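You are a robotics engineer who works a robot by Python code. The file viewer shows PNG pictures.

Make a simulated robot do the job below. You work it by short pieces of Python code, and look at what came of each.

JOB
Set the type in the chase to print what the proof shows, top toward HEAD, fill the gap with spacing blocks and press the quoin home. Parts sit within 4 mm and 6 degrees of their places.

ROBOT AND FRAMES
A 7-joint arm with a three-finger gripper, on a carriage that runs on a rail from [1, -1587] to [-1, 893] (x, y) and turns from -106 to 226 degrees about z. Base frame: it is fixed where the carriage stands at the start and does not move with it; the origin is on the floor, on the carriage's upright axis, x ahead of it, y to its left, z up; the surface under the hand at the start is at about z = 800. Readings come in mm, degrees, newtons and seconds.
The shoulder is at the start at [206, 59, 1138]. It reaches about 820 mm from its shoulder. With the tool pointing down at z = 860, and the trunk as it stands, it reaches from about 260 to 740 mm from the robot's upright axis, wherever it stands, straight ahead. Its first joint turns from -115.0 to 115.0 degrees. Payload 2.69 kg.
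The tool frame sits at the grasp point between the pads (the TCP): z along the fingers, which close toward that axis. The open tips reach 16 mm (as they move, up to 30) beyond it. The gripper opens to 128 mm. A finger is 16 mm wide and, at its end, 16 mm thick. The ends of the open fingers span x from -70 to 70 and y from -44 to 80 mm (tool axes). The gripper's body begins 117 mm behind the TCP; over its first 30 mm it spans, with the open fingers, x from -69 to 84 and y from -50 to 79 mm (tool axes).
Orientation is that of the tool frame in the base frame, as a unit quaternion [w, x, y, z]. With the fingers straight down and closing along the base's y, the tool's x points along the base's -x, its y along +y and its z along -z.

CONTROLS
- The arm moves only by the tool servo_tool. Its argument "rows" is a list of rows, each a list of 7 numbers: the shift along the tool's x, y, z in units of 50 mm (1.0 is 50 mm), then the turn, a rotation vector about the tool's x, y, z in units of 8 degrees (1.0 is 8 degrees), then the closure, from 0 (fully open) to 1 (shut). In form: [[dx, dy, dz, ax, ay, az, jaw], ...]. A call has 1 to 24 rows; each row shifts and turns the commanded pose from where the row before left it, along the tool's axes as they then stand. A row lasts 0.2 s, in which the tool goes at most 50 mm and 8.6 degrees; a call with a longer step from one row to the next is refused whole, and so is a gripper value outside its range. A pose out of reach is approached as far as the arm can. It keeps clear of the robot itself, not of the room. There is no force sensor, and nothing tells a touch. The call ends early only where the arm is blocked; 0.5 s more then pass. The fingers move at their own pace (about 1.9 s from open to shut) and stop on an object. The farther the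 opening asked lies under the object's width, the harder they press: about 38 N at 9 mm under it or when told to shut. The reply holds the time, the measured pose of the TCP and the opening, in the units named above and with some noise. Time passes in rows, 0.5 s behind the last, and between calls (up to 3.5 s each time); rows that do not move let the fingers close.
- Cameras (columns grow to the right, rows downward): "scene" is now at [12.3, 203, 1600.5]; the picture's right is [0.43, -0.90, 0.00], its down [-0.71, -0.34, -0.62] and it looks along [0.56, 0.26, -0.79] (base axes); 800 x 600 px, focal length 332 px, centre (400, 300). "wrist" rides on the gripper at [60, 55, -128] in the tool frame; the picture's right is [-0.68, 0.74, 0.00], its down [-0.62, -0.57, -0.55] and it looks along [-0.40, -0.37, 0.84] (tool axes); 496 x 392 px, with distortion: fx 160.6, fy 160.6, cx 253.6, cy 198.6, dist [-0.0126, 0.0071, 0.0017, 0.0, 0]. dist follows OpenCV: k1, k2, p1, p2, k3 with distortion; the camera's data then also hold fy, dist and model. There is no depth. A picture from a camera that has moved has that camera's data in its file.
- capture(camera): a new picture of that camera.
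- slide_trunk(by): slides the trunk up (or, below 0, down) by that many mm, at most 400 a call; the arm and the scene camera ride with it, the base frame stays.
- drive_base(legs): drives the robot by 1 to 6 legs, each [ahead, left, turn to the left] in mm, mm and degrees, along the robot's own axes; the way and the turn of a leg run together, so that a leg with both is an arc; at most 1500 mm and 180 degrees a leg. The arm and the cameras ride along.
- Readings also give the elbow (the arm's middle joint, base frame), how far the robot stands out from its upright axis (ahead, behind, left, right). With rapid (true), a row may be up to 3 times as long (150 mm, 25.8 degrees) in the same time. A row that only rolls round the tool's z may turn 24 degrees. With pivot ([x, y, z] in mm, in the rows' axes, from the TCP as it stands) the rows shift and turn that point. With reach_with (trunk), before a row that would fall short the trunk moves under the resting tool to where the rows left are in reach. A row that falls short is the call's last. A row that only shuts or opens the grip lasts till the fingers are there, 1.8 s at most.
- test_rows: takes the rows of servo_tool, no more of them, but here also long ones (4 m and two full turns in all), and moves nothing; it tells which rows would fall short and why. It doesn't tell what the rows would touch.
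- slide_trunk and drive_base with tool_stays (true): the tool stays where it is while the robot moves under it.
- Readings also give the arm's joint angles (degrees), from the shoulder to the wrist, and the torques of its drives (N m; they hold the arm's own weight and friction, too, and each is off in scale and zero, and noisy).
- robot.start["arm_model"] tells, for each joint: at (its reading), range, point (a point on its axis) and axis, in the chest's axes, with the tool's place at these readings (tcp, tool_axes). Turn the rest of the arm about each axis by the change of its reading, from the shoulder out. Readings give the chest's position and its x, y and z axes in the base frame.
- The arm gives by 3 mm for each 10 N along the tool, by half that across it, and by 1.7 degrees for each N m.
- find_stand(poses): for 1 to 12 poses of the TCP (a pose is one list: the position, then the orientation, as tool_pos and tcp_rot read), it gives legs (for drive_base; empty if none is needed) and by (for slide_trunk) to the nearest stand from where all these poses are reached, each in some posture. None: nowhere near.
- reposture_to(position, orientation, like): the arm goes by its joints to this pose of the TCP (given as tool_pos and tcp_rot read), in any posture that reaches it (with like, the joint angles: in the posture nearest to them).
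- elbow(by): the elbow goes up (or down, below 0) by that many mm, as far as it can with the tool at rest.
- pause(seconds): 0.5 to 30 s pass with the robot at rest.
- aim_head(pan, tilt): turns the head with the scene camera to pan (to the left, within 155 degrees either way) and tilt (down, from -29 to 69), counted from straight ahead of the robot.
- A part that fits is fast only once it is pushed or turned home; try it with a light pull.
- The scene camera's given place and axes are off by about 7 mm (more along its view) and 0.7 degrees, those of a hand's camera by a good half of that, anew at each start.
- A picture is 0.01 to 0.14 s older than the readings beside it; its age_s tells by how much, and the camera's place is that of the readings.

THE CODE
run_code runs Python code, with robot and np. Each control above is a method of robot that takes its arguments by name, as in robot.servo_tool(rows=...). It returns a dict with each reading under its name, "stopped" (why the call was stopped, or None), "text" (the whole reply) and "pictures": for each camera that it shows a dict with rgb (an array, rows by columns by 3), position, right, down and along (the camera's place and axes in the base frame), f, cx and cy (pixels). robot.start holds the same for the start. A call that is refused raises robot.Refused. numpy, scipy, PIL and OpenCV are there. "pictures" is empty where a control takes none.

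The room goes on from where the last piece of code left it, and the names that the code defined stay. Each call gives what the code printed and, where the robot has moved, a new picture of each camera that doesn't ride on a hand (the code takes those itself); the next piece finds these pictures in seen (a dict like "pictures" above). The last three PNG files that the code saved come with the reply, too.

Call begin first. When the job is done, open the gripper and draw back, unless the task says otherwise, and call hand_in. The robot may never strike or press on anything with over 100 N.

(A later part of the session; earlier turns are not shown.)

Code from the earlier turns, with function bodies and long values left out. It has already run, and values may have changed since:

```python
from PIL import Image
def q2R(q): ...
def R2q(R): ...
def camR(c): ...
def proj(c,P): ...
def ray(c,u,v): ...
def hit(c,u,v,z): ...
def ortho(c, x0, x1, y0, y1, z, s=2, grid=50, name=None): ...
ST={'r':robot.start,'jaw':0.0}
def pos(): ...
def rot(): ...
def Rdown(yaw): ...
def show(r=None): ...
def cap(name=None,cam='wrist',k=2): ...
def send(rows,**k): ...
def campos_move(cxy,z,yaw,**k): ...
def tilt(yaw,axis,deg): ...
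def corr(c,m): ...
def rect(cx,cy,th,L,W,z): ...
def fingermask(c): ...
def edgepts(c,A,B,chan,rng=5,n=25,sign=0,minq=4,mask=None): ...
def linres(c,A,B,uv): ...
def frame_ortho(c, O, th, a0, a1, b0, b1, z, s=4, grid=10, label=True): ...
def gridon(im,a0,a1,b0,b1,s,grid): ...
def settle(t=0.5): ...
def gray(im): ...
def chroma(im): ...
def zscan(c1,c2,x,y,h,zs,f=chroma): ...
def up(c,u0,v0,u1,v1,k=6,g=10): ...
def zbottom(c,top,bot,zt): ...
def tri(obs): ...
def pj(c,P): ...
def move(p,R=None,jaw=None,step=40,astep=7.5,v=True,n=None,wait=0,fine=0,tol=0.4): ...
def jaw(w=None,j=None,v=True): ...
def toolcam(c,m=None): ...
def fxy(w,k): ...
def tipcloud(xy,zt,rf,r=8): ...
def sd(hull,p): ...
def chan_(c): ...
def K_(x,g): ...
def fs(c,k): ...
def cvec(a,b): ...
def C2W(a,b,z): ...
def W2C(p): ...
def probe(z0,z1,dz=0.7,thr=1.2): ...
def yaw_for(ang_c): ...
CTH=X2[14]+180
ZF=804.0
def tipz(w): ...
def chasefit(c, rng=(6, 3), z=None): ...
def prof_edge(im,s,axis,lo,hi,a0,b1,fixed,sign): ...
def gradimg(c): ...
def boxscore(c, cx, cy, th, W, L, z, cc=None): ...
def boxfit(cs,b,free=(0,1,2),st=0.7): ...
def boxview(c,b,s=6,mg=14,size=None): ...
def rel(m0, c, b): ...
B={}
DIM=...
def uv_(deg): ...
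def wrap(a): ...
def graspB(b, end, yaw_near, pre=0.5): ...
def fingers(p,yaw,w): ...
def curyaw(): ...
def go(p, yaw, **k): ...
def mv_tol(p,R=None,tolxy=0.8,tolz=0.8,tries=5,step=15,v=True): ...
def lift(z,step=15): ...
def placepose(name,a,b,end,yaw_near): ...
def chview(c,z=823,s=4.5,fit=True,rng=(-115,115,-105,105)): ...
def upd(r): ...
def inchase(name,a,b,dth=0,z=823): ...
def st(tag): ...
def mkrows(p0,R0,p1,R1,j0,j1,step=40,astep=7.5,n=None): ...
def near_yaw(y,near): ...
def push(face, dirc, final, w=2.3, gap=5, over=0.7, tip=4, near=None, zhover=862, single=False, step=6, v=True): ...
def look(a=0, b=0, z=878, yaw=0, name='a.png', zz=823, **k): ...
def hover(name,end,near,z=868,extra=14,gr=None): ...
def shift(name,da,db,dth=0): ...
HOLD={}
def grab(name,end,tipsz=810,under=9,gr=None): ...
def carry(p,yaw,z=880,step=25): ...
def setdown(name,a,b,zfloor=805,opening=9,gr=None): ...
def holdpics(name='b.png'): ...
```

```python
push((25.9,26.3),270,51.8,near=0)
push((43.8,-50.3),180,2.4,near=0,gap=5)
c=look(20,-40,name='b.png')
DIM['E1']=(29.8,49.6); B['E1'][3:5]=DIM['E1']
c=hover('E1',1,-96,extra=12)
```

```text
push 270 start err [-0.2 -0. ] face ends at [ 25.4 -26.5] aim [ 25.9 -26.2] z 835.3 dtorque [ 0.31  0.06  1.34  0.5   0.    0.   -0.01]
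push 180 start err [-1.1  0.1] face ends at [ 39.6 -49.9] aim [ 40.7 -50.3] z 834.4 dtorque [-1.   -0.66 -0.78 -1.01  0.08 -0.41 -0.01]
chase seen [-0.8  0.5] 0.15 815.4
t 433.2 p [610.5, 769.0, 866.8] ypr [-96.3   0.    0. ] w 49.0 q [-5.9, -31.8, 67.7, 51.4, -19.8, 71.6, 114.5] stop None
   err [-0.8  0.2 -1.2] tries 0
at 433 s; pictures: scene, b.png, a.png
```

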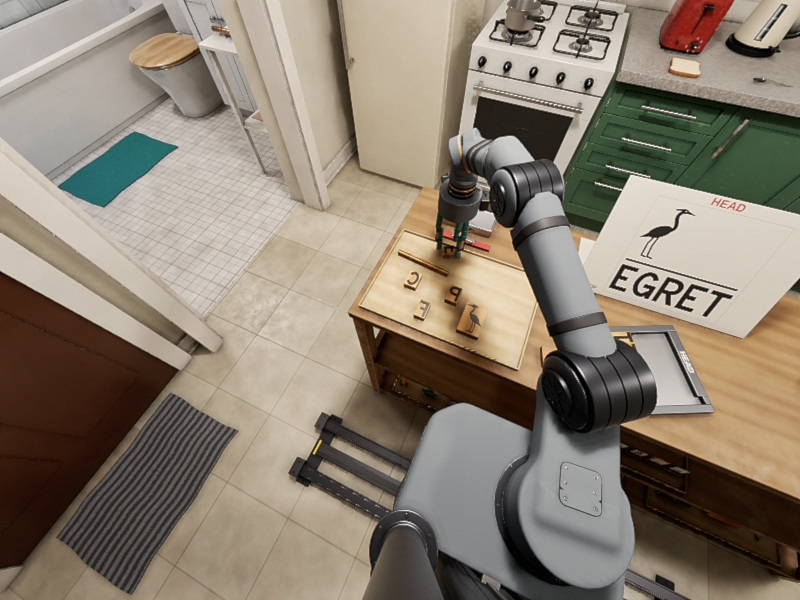

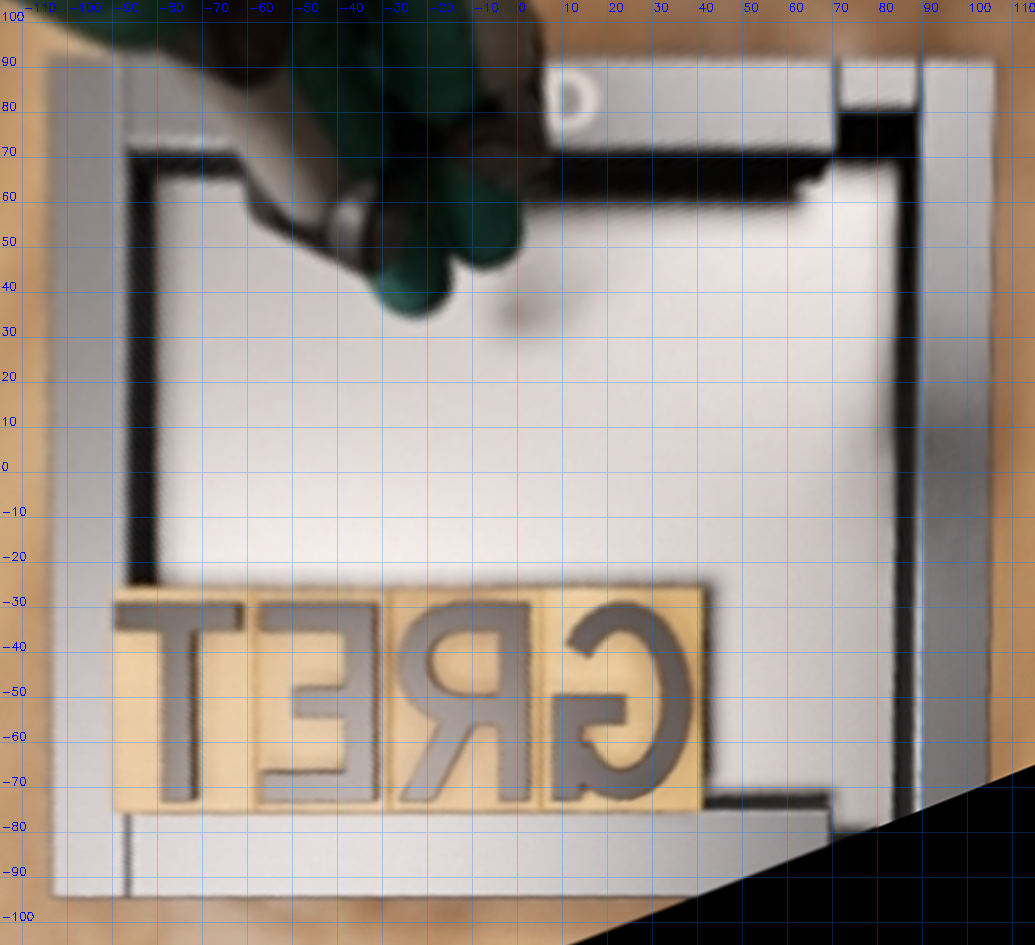

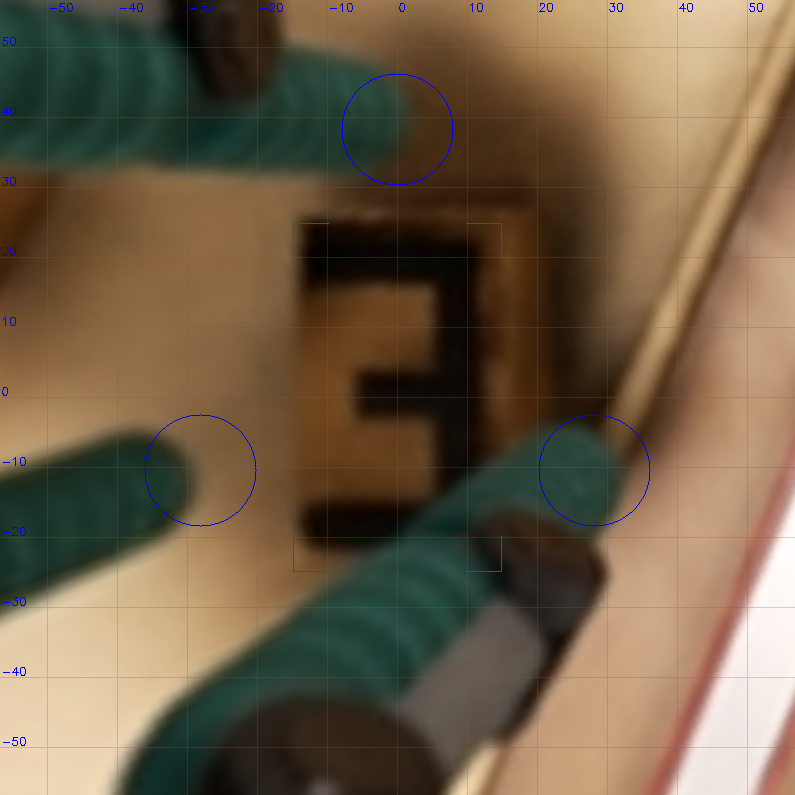

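```python
shift('E1',-0.3,1.0)
if grab('E1',1,tipsz=815):
    d=np.array([580,700])-B['E1'][:2]; p=ST['cp'].copy(); p[:2]+=d
    move(p,step=12,v=False); p[2]=HOLD['z']; mv_tol(p,step=5,tries=3); B['E1'][:2]+=d
    jaw(HOLD['w0']+12,v=False); HOLD['c2']=cap()
    p,yaw,w=graspB(B['E1'],1,curyaw())
    mv_tol([*p,810+tipz(w)],step=5,tolxy=1.2,tolz=1)
    jaw(w+4,v=False); jaw(w-9,v=False); settle(); HOLD.update(z=pos()[2],w=ST['r']['gripper_width'],c3=cap()); print(HOLD['w'],w)
holdpics()
```

```text
grab E1 expected 36.9 got 36.1 at [0.4 0.3 0.7]
lifted w 36.1
t 446.0 p [577.0, 706.2, 844.3] ypr [-97.1   0.1   0.1] w 36.1 q [11.0, -49.2, 61.7, 71.2, -14.5, 54.9, 120.9] stop None
   err [-0.7  0.8 -0.8] tries 2
t 450.3 p [578.4, 705.4, 838.9] ypr [-96.6   0.    0. ] w 49.4 q [10.8, -49.0, 62.5, 70.9, -14.4, 54.3, 120.4] stop None
   err [ 0.7  0.  -0.5] tries 2
36.4 36.885284657769716
at 452 s; pictures: scene, b.png
```

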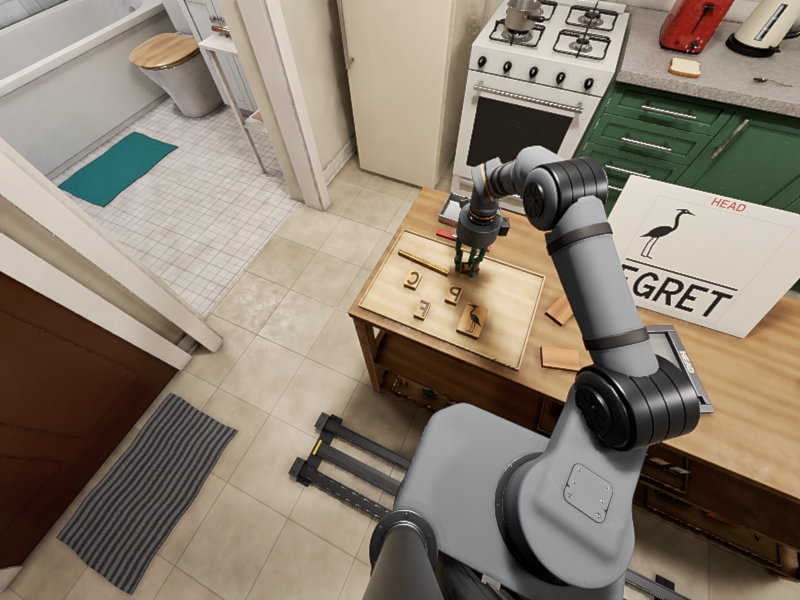

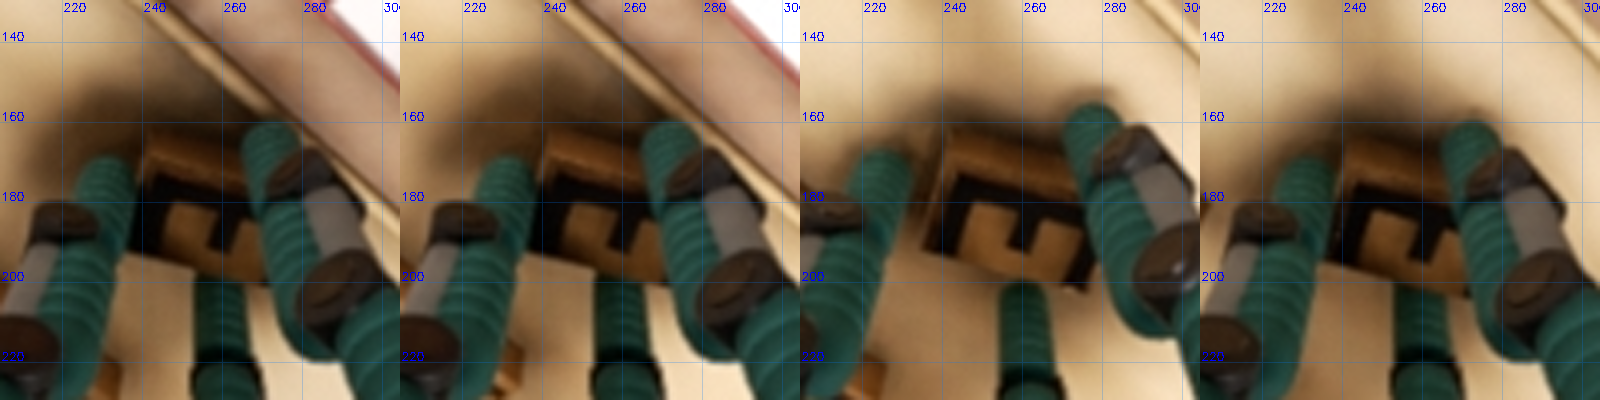

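```python
lift(848,5); settle(); print(ST['r']['gripper_width'])
if setdown('E1',51,5,opening=7): c=look(30,-25)
```

```text
36.4
t 467.3 p [444.3, 171.6, 838.5] ypr [86.5  0.1  0.1] w 36.4 q [71.6, -51.0, 47.3, 109.8, -6.9, 26.4, -113.5] stop None
   err [ 0.2 -0.6  0.7] tries 0
dtorque [ 0.18  0.   -0.01  0.2  -0.04  0.01  0.01]
chase seen [0.5 0.2] 0.09 816.6
at 475 s; pictures: scene, a.png
```

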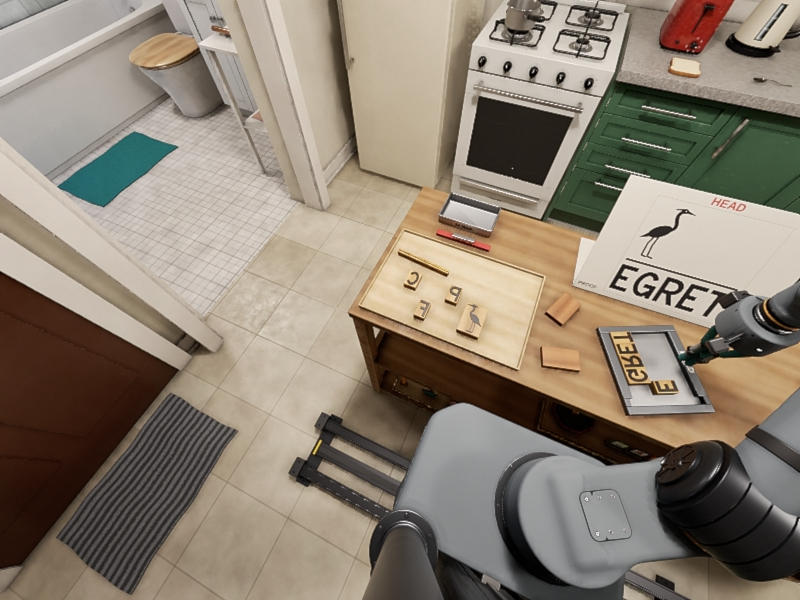

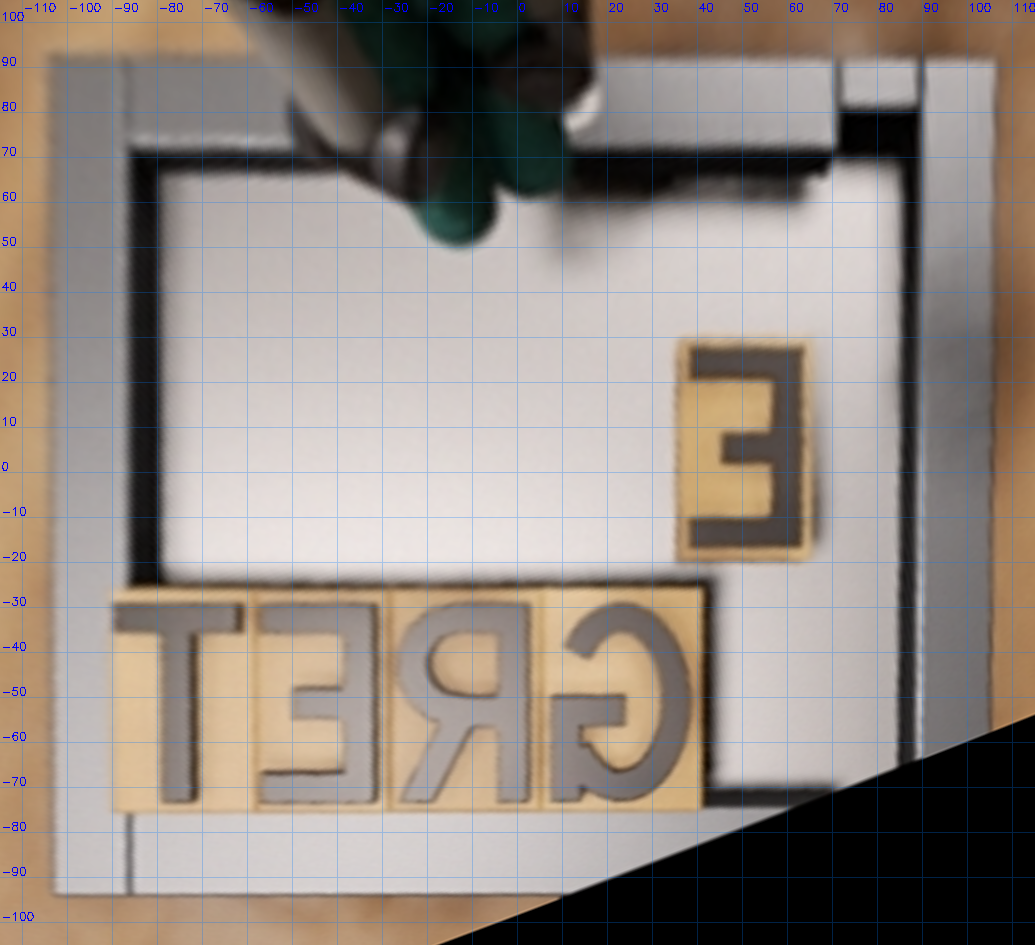

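```python
push((35.4,4.8),0,7.0,near=0,over=0)
c=look(40,-25)
```

```text
push 0 start err [1.2 0.3] face ends at [42.3  4.1] aim [42.4  4.8] z 835.7 dtorque [-0.04  0.08  0.53 -0.16  0.02 -0.02 -0.01]
chase seen [ 0.9 -0.8] 0.12 816.0
at 489 s; pictures: scene, a.png
```

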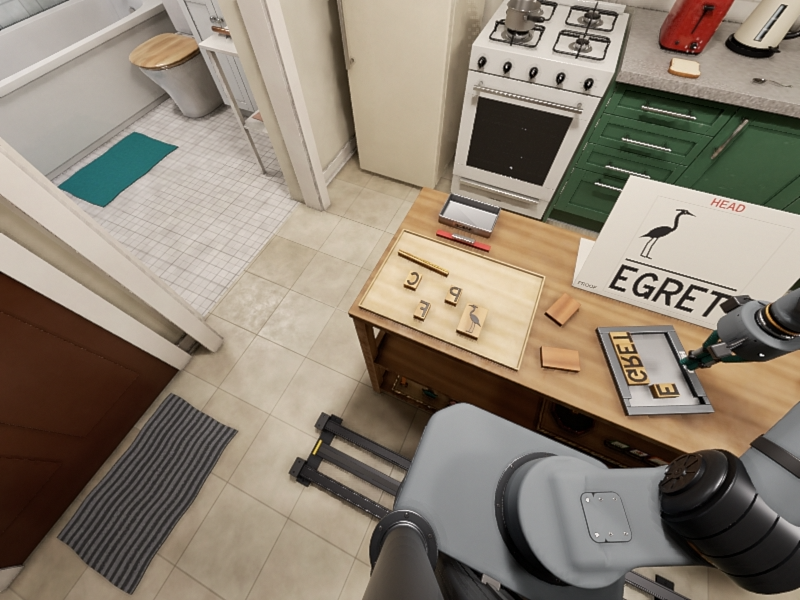

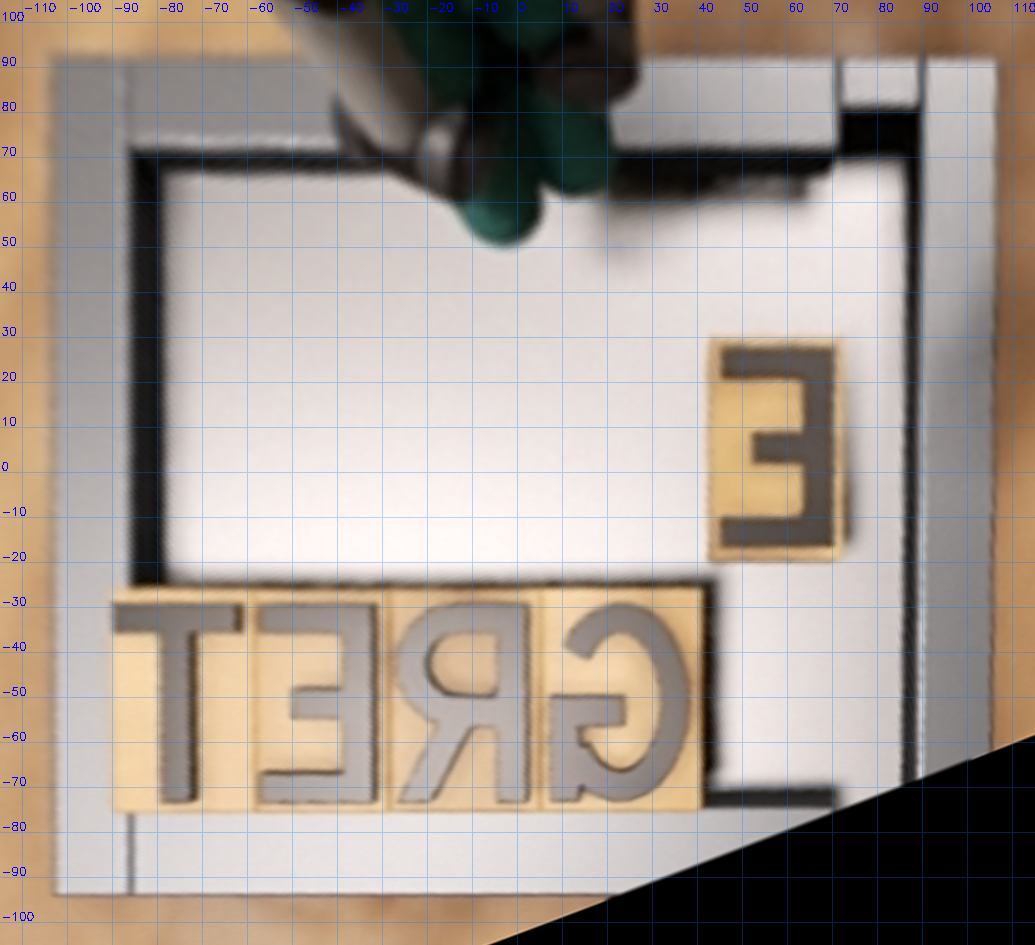

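```python
def push(face,dirc,final,w=2.3,gap=5,over=0.7,tip=4,near=None,zhover=862,single=False,step=6,v=True,seg=None,lim=1.3,tolxy=1.2,back=3):
    d=uv_(dirc); rho=w/2+8; off=(rho if single else rho/2)+8
    y=near_yaw(CTH+dirc+(0 if single else 180)-90,curyaw() if near is None else near)
    s=np.array(face)-d*(off+gap); e=np.array(face)-d*off+d*(final+over); z=ZF+tip+tipz(w)
    if ST['cp'][2]<zhover-1: lift(zhover)
    if abs((1-ST['jaw'])*128-w)>3: jaw(j=1.0 if w<3 else 1-w/128,v=False)
    go(C2W(*s,max(zhover,ST['cp'][2])),y,v=False); mv_tol(C2W(*s,858),v=False,tolxy=tolxy,tolz=1.5,tries=7); mv_tol(C2W(*s,z),v=False,tolxy=tolxy,tolz=1.0,step=8)
    t0=np.array(ST['r']['joint torques']); e0=W2C(pos())-s
    n=1 if seg is None else int(np.ceil(np.linalg.norm(e-s)/seg))
    for i in range(1,n+1):
        cur=s+(e-s)*i/n; move(C2W(*cur,z),step=step,v=False)
        dt=np.array(ST['r']['joint torques'])-t0
        if np.hypot(dt[4],dt[5])>lim and i<n: print('resistance, stop at step',i,'of',n); break
    settle(0.5); got=W2C(pos())
    if v: print('push',dirc,'start err',np.round(e0,1),'face ends at',np.round(got+d*off,1),'aim',np.round(e+d*off,1),'z',pos()[2],'dtorque',np.round(np.array(ST['r']['joint torques'])-t0,2))
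    cc=cap()
    move(C2W(*(cur-d*back),z),step=step,v=False); lift(zhover)
    return cc
push((57.5,29.8),270.5,55.3,near=0,seg=4)
c=look(40,-40)
```

```text
push 270.5 start err [-0.5 -0.6] face ends at [ 58.1 -26.6] aim [ 58.  -26.2] z 835.3 dtorque [0.01 0.02 1.36 0.4  0.02 0.   0.01]
chase seen [-0.8 -0.9] 0.12 816.3
at 512 s; pictures: scene, a.png
```

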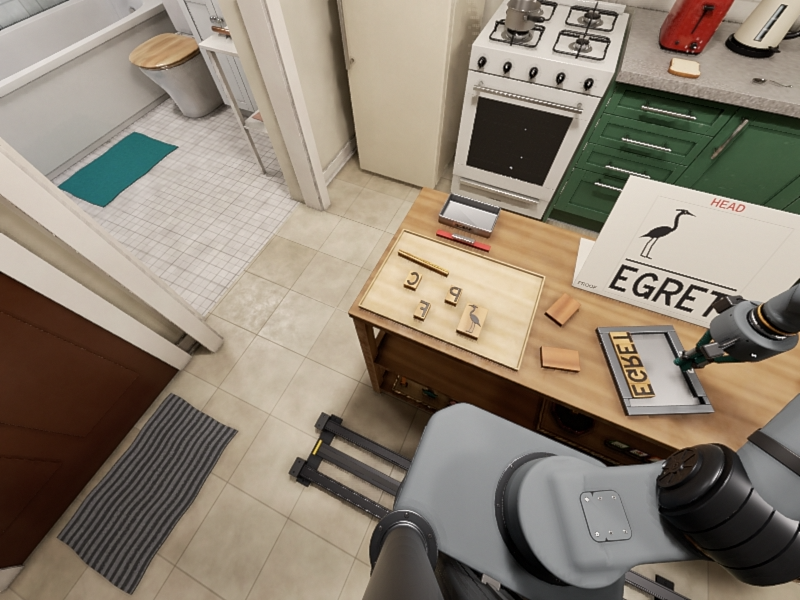

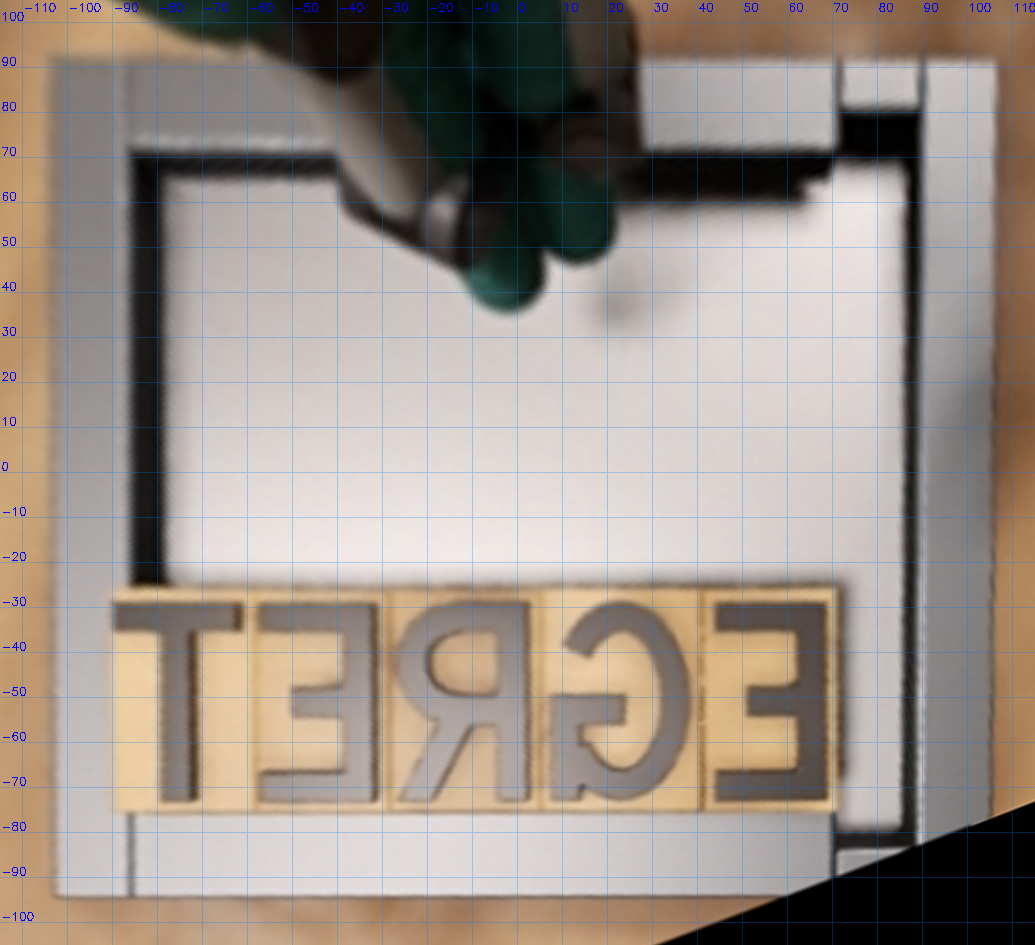

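```python
def graspA(b,side,yaw_near,pre=0):
    cx,cy,th,W,L,z=b; rho=(L+16)/1.5; phi=th+90*side
    p=np.array([cx,cy])-(rho-8-L/2)*uv_(phi)
    yaw=phi-90; yaw=yaw+120*np.round((yaw_near-yaw)/120)
    return p,yaw,2*(rho-8)
DIM['rule']=(161,11.7); B['rule'][3:5]=DIM['rule']
c=hover('rule',1,25,extra=20,gr=graspA)
Image.fromarray(gridon(boxview(c,B['rule'],s=8,size=(100,35)),-100,100,-35,35,8,10)).save('a.png')
```

```text
t 520.9 p [543.4, 826.9, 868.1] ypr [25.  -0.1 -0.1] w 40.8 q [-7.9, -39.6, 63.3, 60.3, -18.3, 66.0, 4.8] stop None
   err [0.7 0.  0.1] tries 2
at 521 s; pictures: scene, a.png
```

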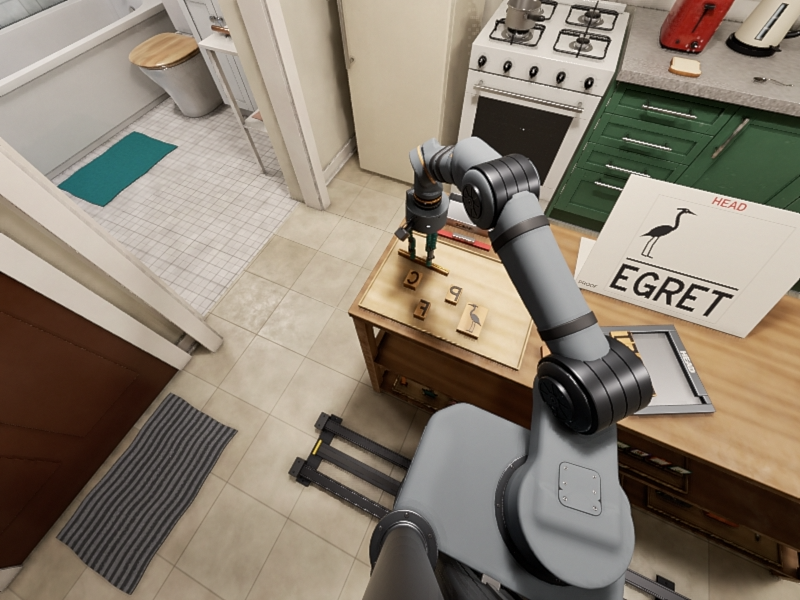

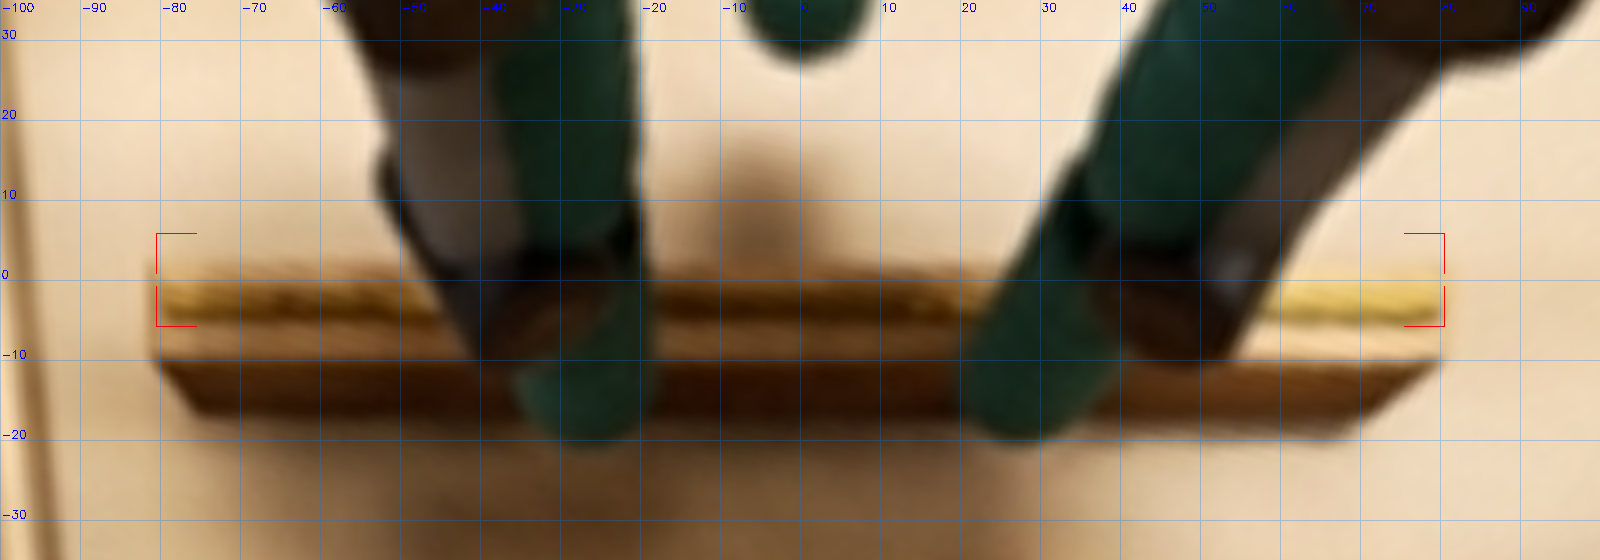

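```python
shift('rule',-0.2,-3.5)
if grab('rule',1,gr=graspA):
    if setdown('rule',-6.5,2.5,gr=graspA,opening=9): c=look(-10,-15)
holdpics()
```

```text
grab rule expected 20.9 got 18.7 at [ 0.  -0.8 -0.1]
lifted w 18.7
t 543.3 p [490.0, 210.1, 838.0] ypr [-33.6   0.3   0.3] w 18.7 q [56.1, -38.5, 49.1, 109.1, -5.6, 25.5, 8.7] stop None
   err [0.4 0.2 0.5] tries 2
dtorque [ 0.07  0.03 -0.39  0.23 -0.08  0.09  0.05]
chase seen [ 0.8 -0.7] 0.09 815.6
at 550 s; pictures: scene, a.png, b.png
```

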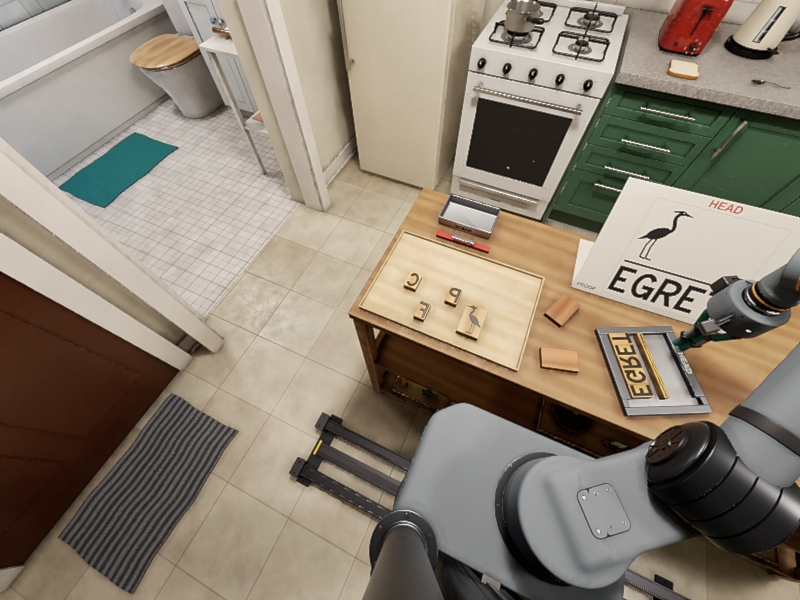

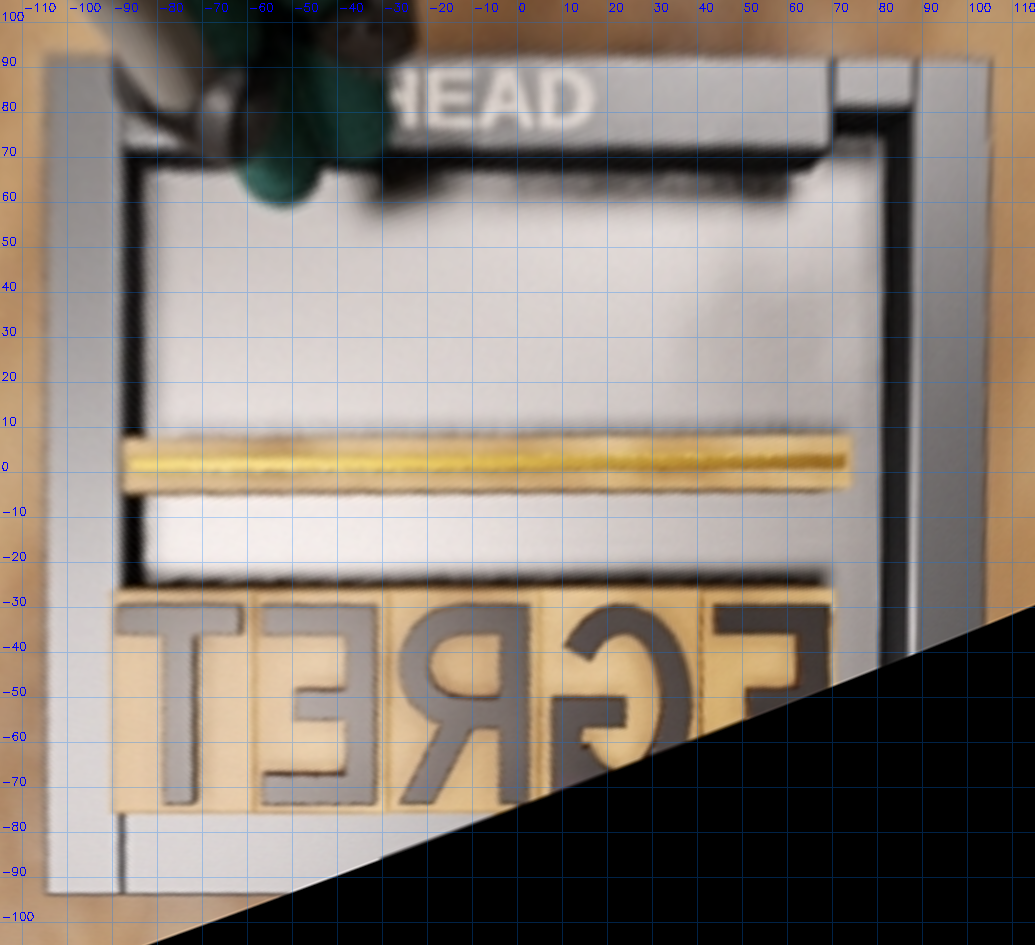

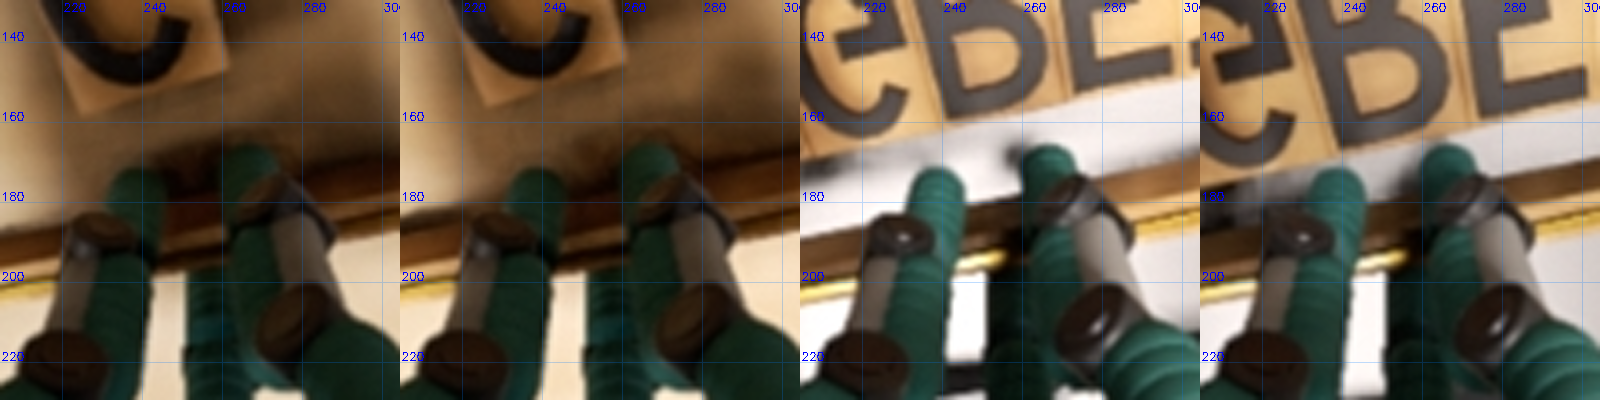

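```python
push((-7,8),270,21.4,w=32,near=-30,tip=3.5,over=1.2,seg=8)
c=look(0,-15,name='b.png')
c=hover('bird',1,30,extra=14)
```

```text
push 270 start err [-0.5  0.5] face ends at [ -8.4 -13.7] aim [ -7.  -14.6] z 837.7 dtorque [-0.1  -0.05  0.68  0.18 -0.01  0.01 -0.01]
chase seen [-0.1  0.2] 0.1 815.6
t 577.6 p [434.2, 636.4, 868.9] ypr [30.3  0.1 -0.1] w 82.9 q [22.6, -70.0, 42.0, 115.3, -7.0, 26.5, 10.9] stop None
   err [ 1.3 -0.4  0.9] tries 0
at 578 s; pictures: scene, b.png, a.png
```

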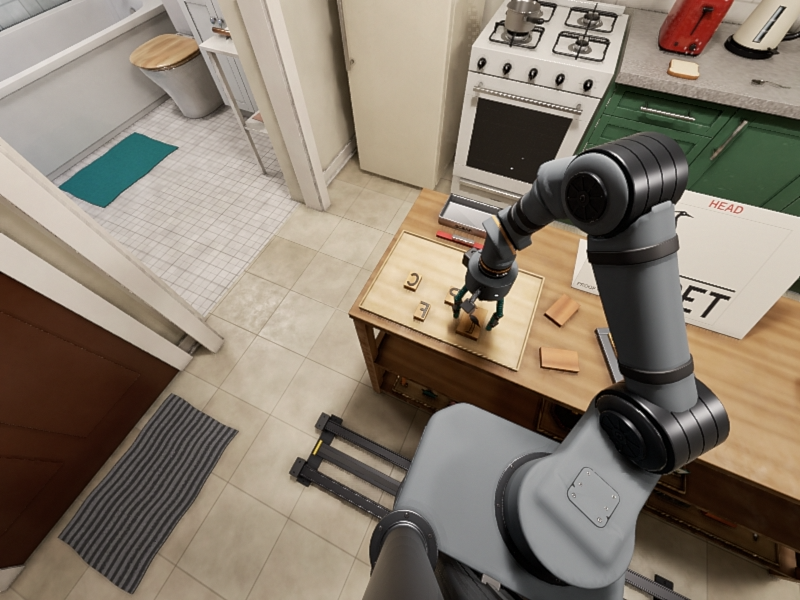

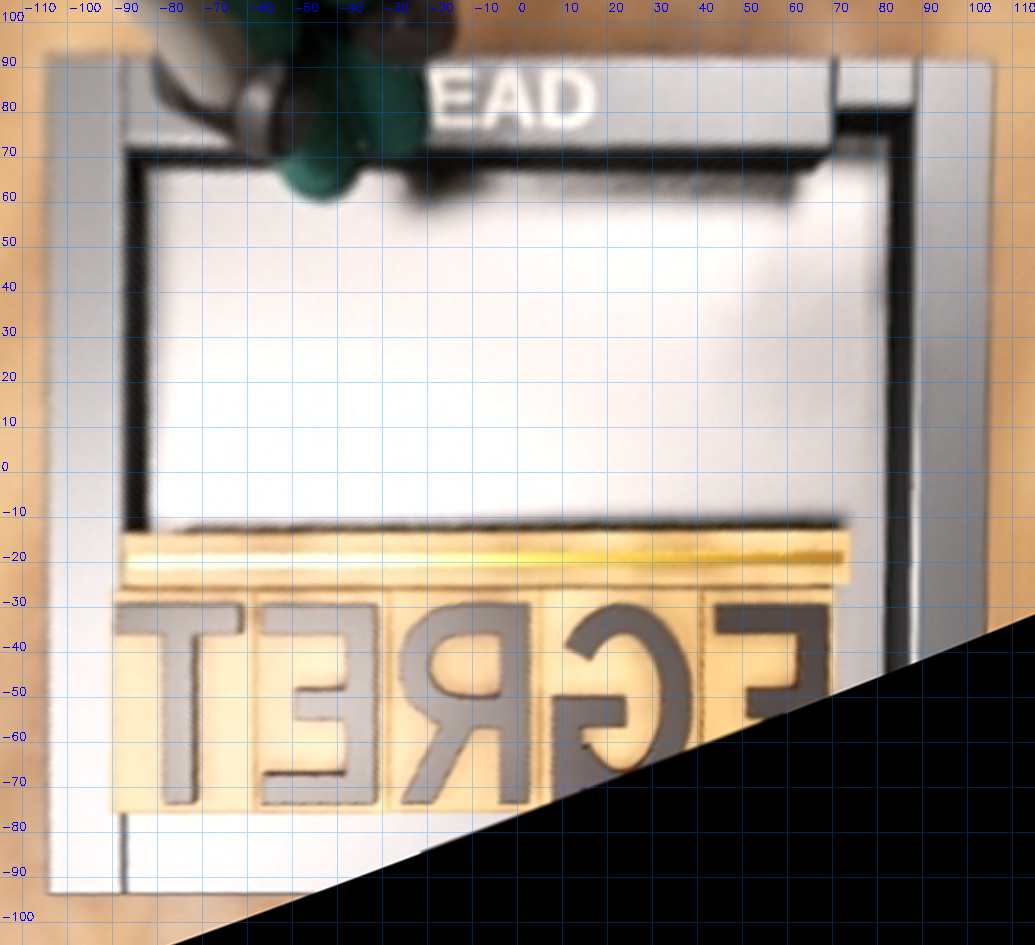

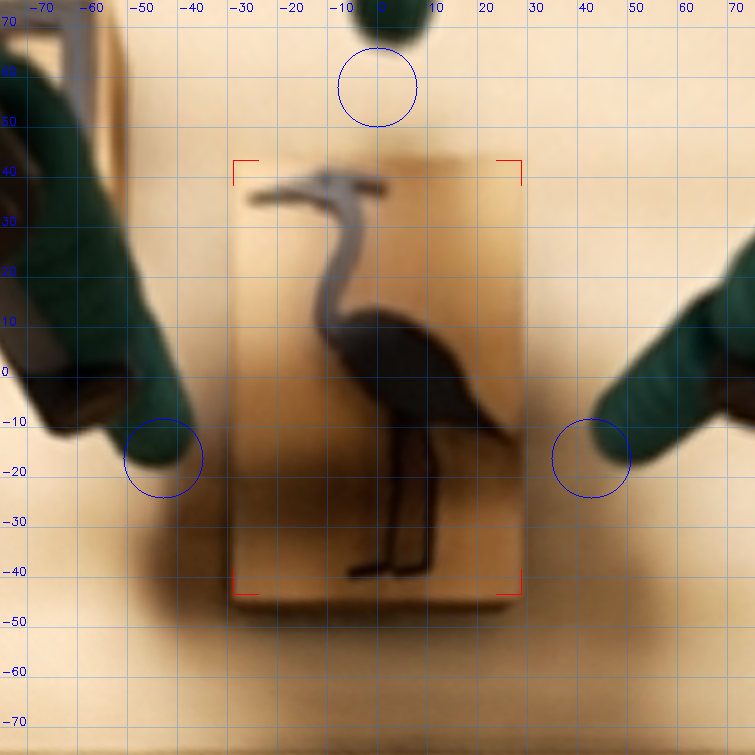

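```python
shift('bird',0.1,-0.2)
lift(890); go(C2W(80,-10,890),0,v=False)
push((74,-19.2),180,2.7,w=32,near=0,tip=11.5,over=1.5,gap=2.5,single=True,tolxy=0.9,back=1.5)
push((-7,-13.3),270,0.3,w=48,near=-30,tip=4,over=2.2,gap=3)
c=look(20,15,name='a.png',s=7,rng=(-105,105,-85,100))
```

```text
push 180 start err [-0.5  0.1] face ends at [ 72.6 -18.7] aim [ 69.8 -19.2] z 844.7 dtorque [-1.91 -1.17 -2.18 -2.55  0.17 -1.11 -0.03]
push 270 start err [ 0.9 -0.4] face ends at [ -6.1 -14.5] aim [ -7.  -15.8] z 838.2 dtorque [-0.62 -0.85  0.75  0.47  0.1   0.35 -0.09]
chase seen [-0.1 -0.4] 0.12 816.0
at 616 s; pictures: scene, a.png
```

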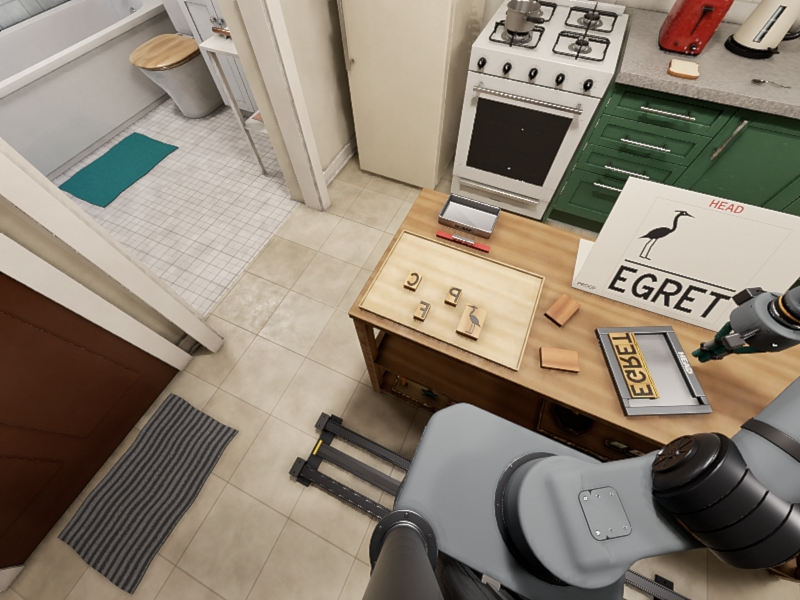

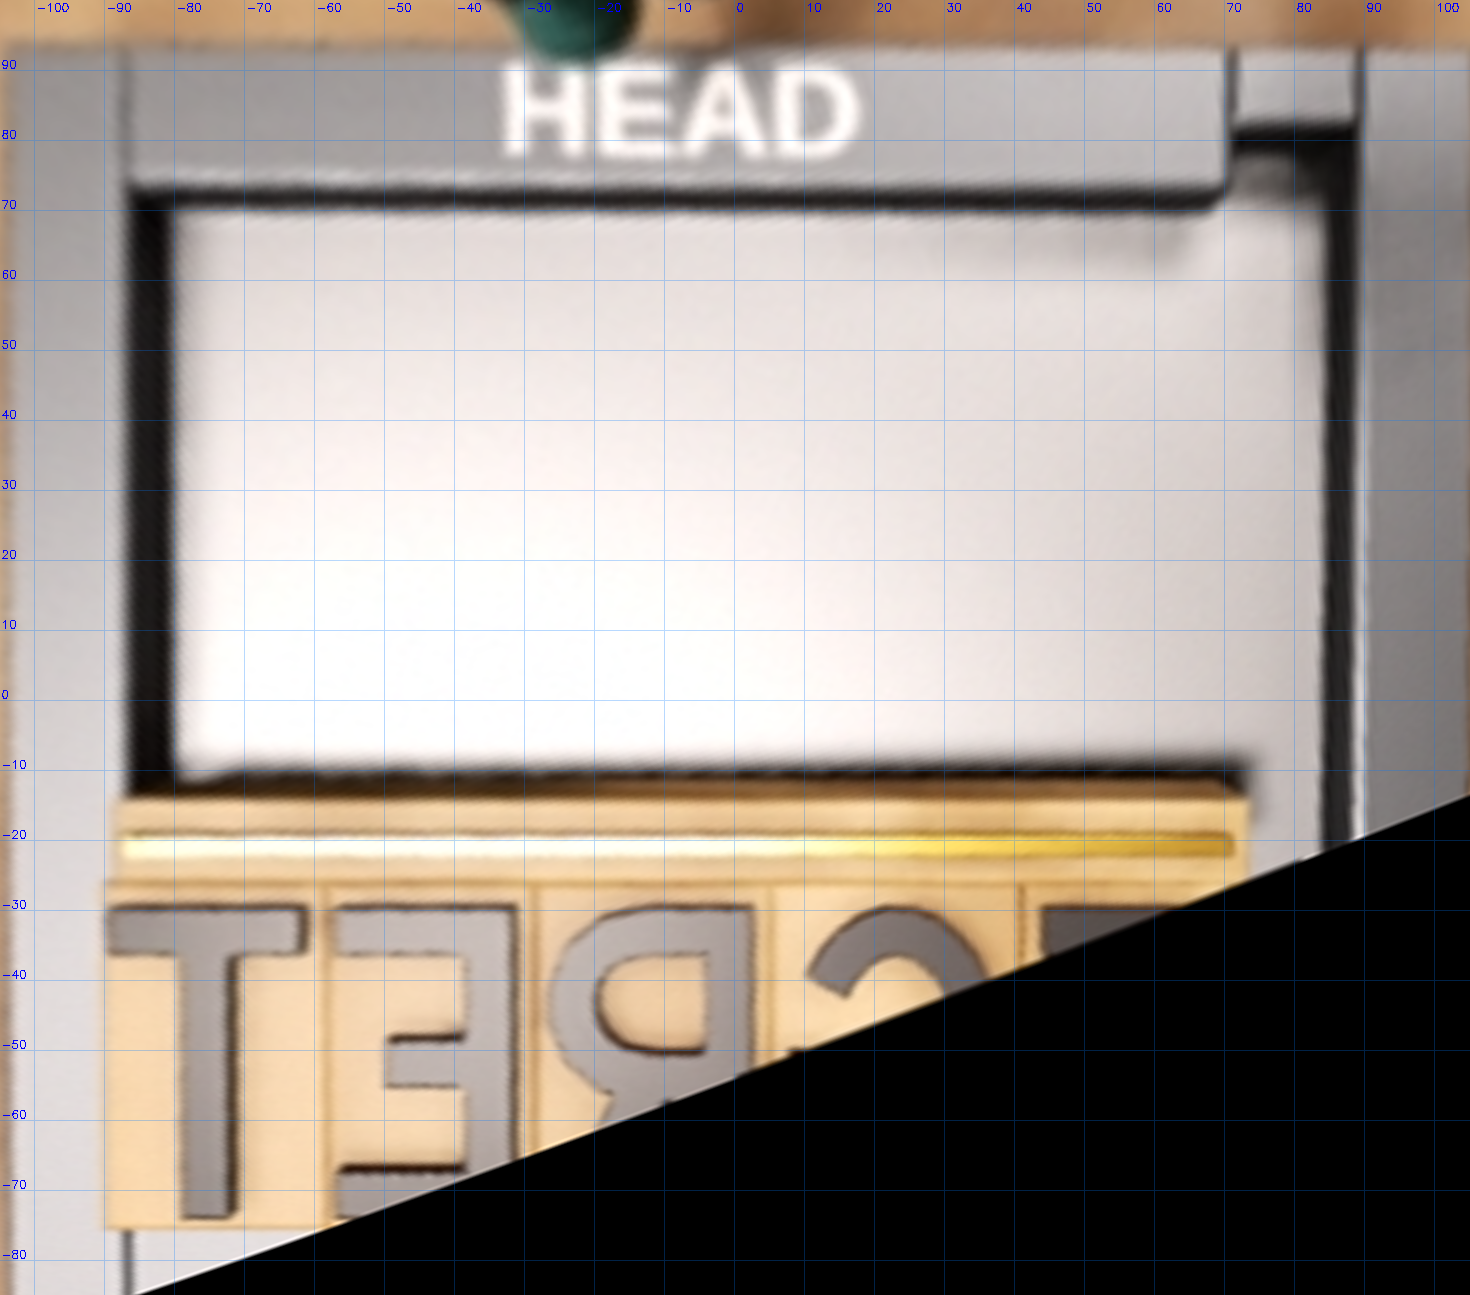

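```python
DIM['bird']=(57.8,87.8); B['bird'][3:5]=DIM['bird']
c=hover('bird',1,30,extra=14)
ok=grab('bird',1,tipsz=812.5)
if ok:
    yaw=wrap(HOLD['yaw']+CTH-HOLD['th'])
    p,yaw,w=placepose('bird',45,33,1,yaw); print(p,yaw,w)
    if carry(p,yaw,z=885):
        HOLD['zf']=HOLD['z']-805+ZF   # TCP z with the part on the chase floor
        mv_tol([*p,HOLD['zf']+24],yaw,step=8,tolz=1.2); c=cap('w.png'); HOLD['c2']=c
        zb=pos()[2]-HOLD['zf']; print('bottom above floor',zb)
        Image.fromarray(np.hstack([chview(c,823,s=6,rng=(-20,110,-50,100)),chview(c,823+zb,s=6,rng=(-20,110,-50,100))])).save('a.png')
```

```text
t 623.1 p [433.3, 638.0, 868.5] ypr [30.4  0.3  0.1] w 83.7 q [26.8, -74.4, 42.7, 112.4, -6.9, 29.1, 9.6] stop None
   err [0.4 1.3 0.5] tries 0
grab bird expected 69.2 got 68.5 at [-0.7 -0.  -0.7]
lifted w 68.5
[463.27517389 147.1925755 ] -33.57661737056242 69.21689973238875
t 641.8 p [463.2, 147.8, 863.1] ypr [-33.6   0.1   0.1] w 68.5 q [65.7, -40.7, 45.9, 105.2, -8.3, 33.8, -0.1] stop None
   err [-0.1  0.6 -0.2] tries 2
bottom above floor 23.800000000000068
chase seen [-0.9 -1.5] -0.05 815.4
chase seen [-0.9 -1.5] -0.05 815.4
at 642 s; pictures: scene, w.png, a.png
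```

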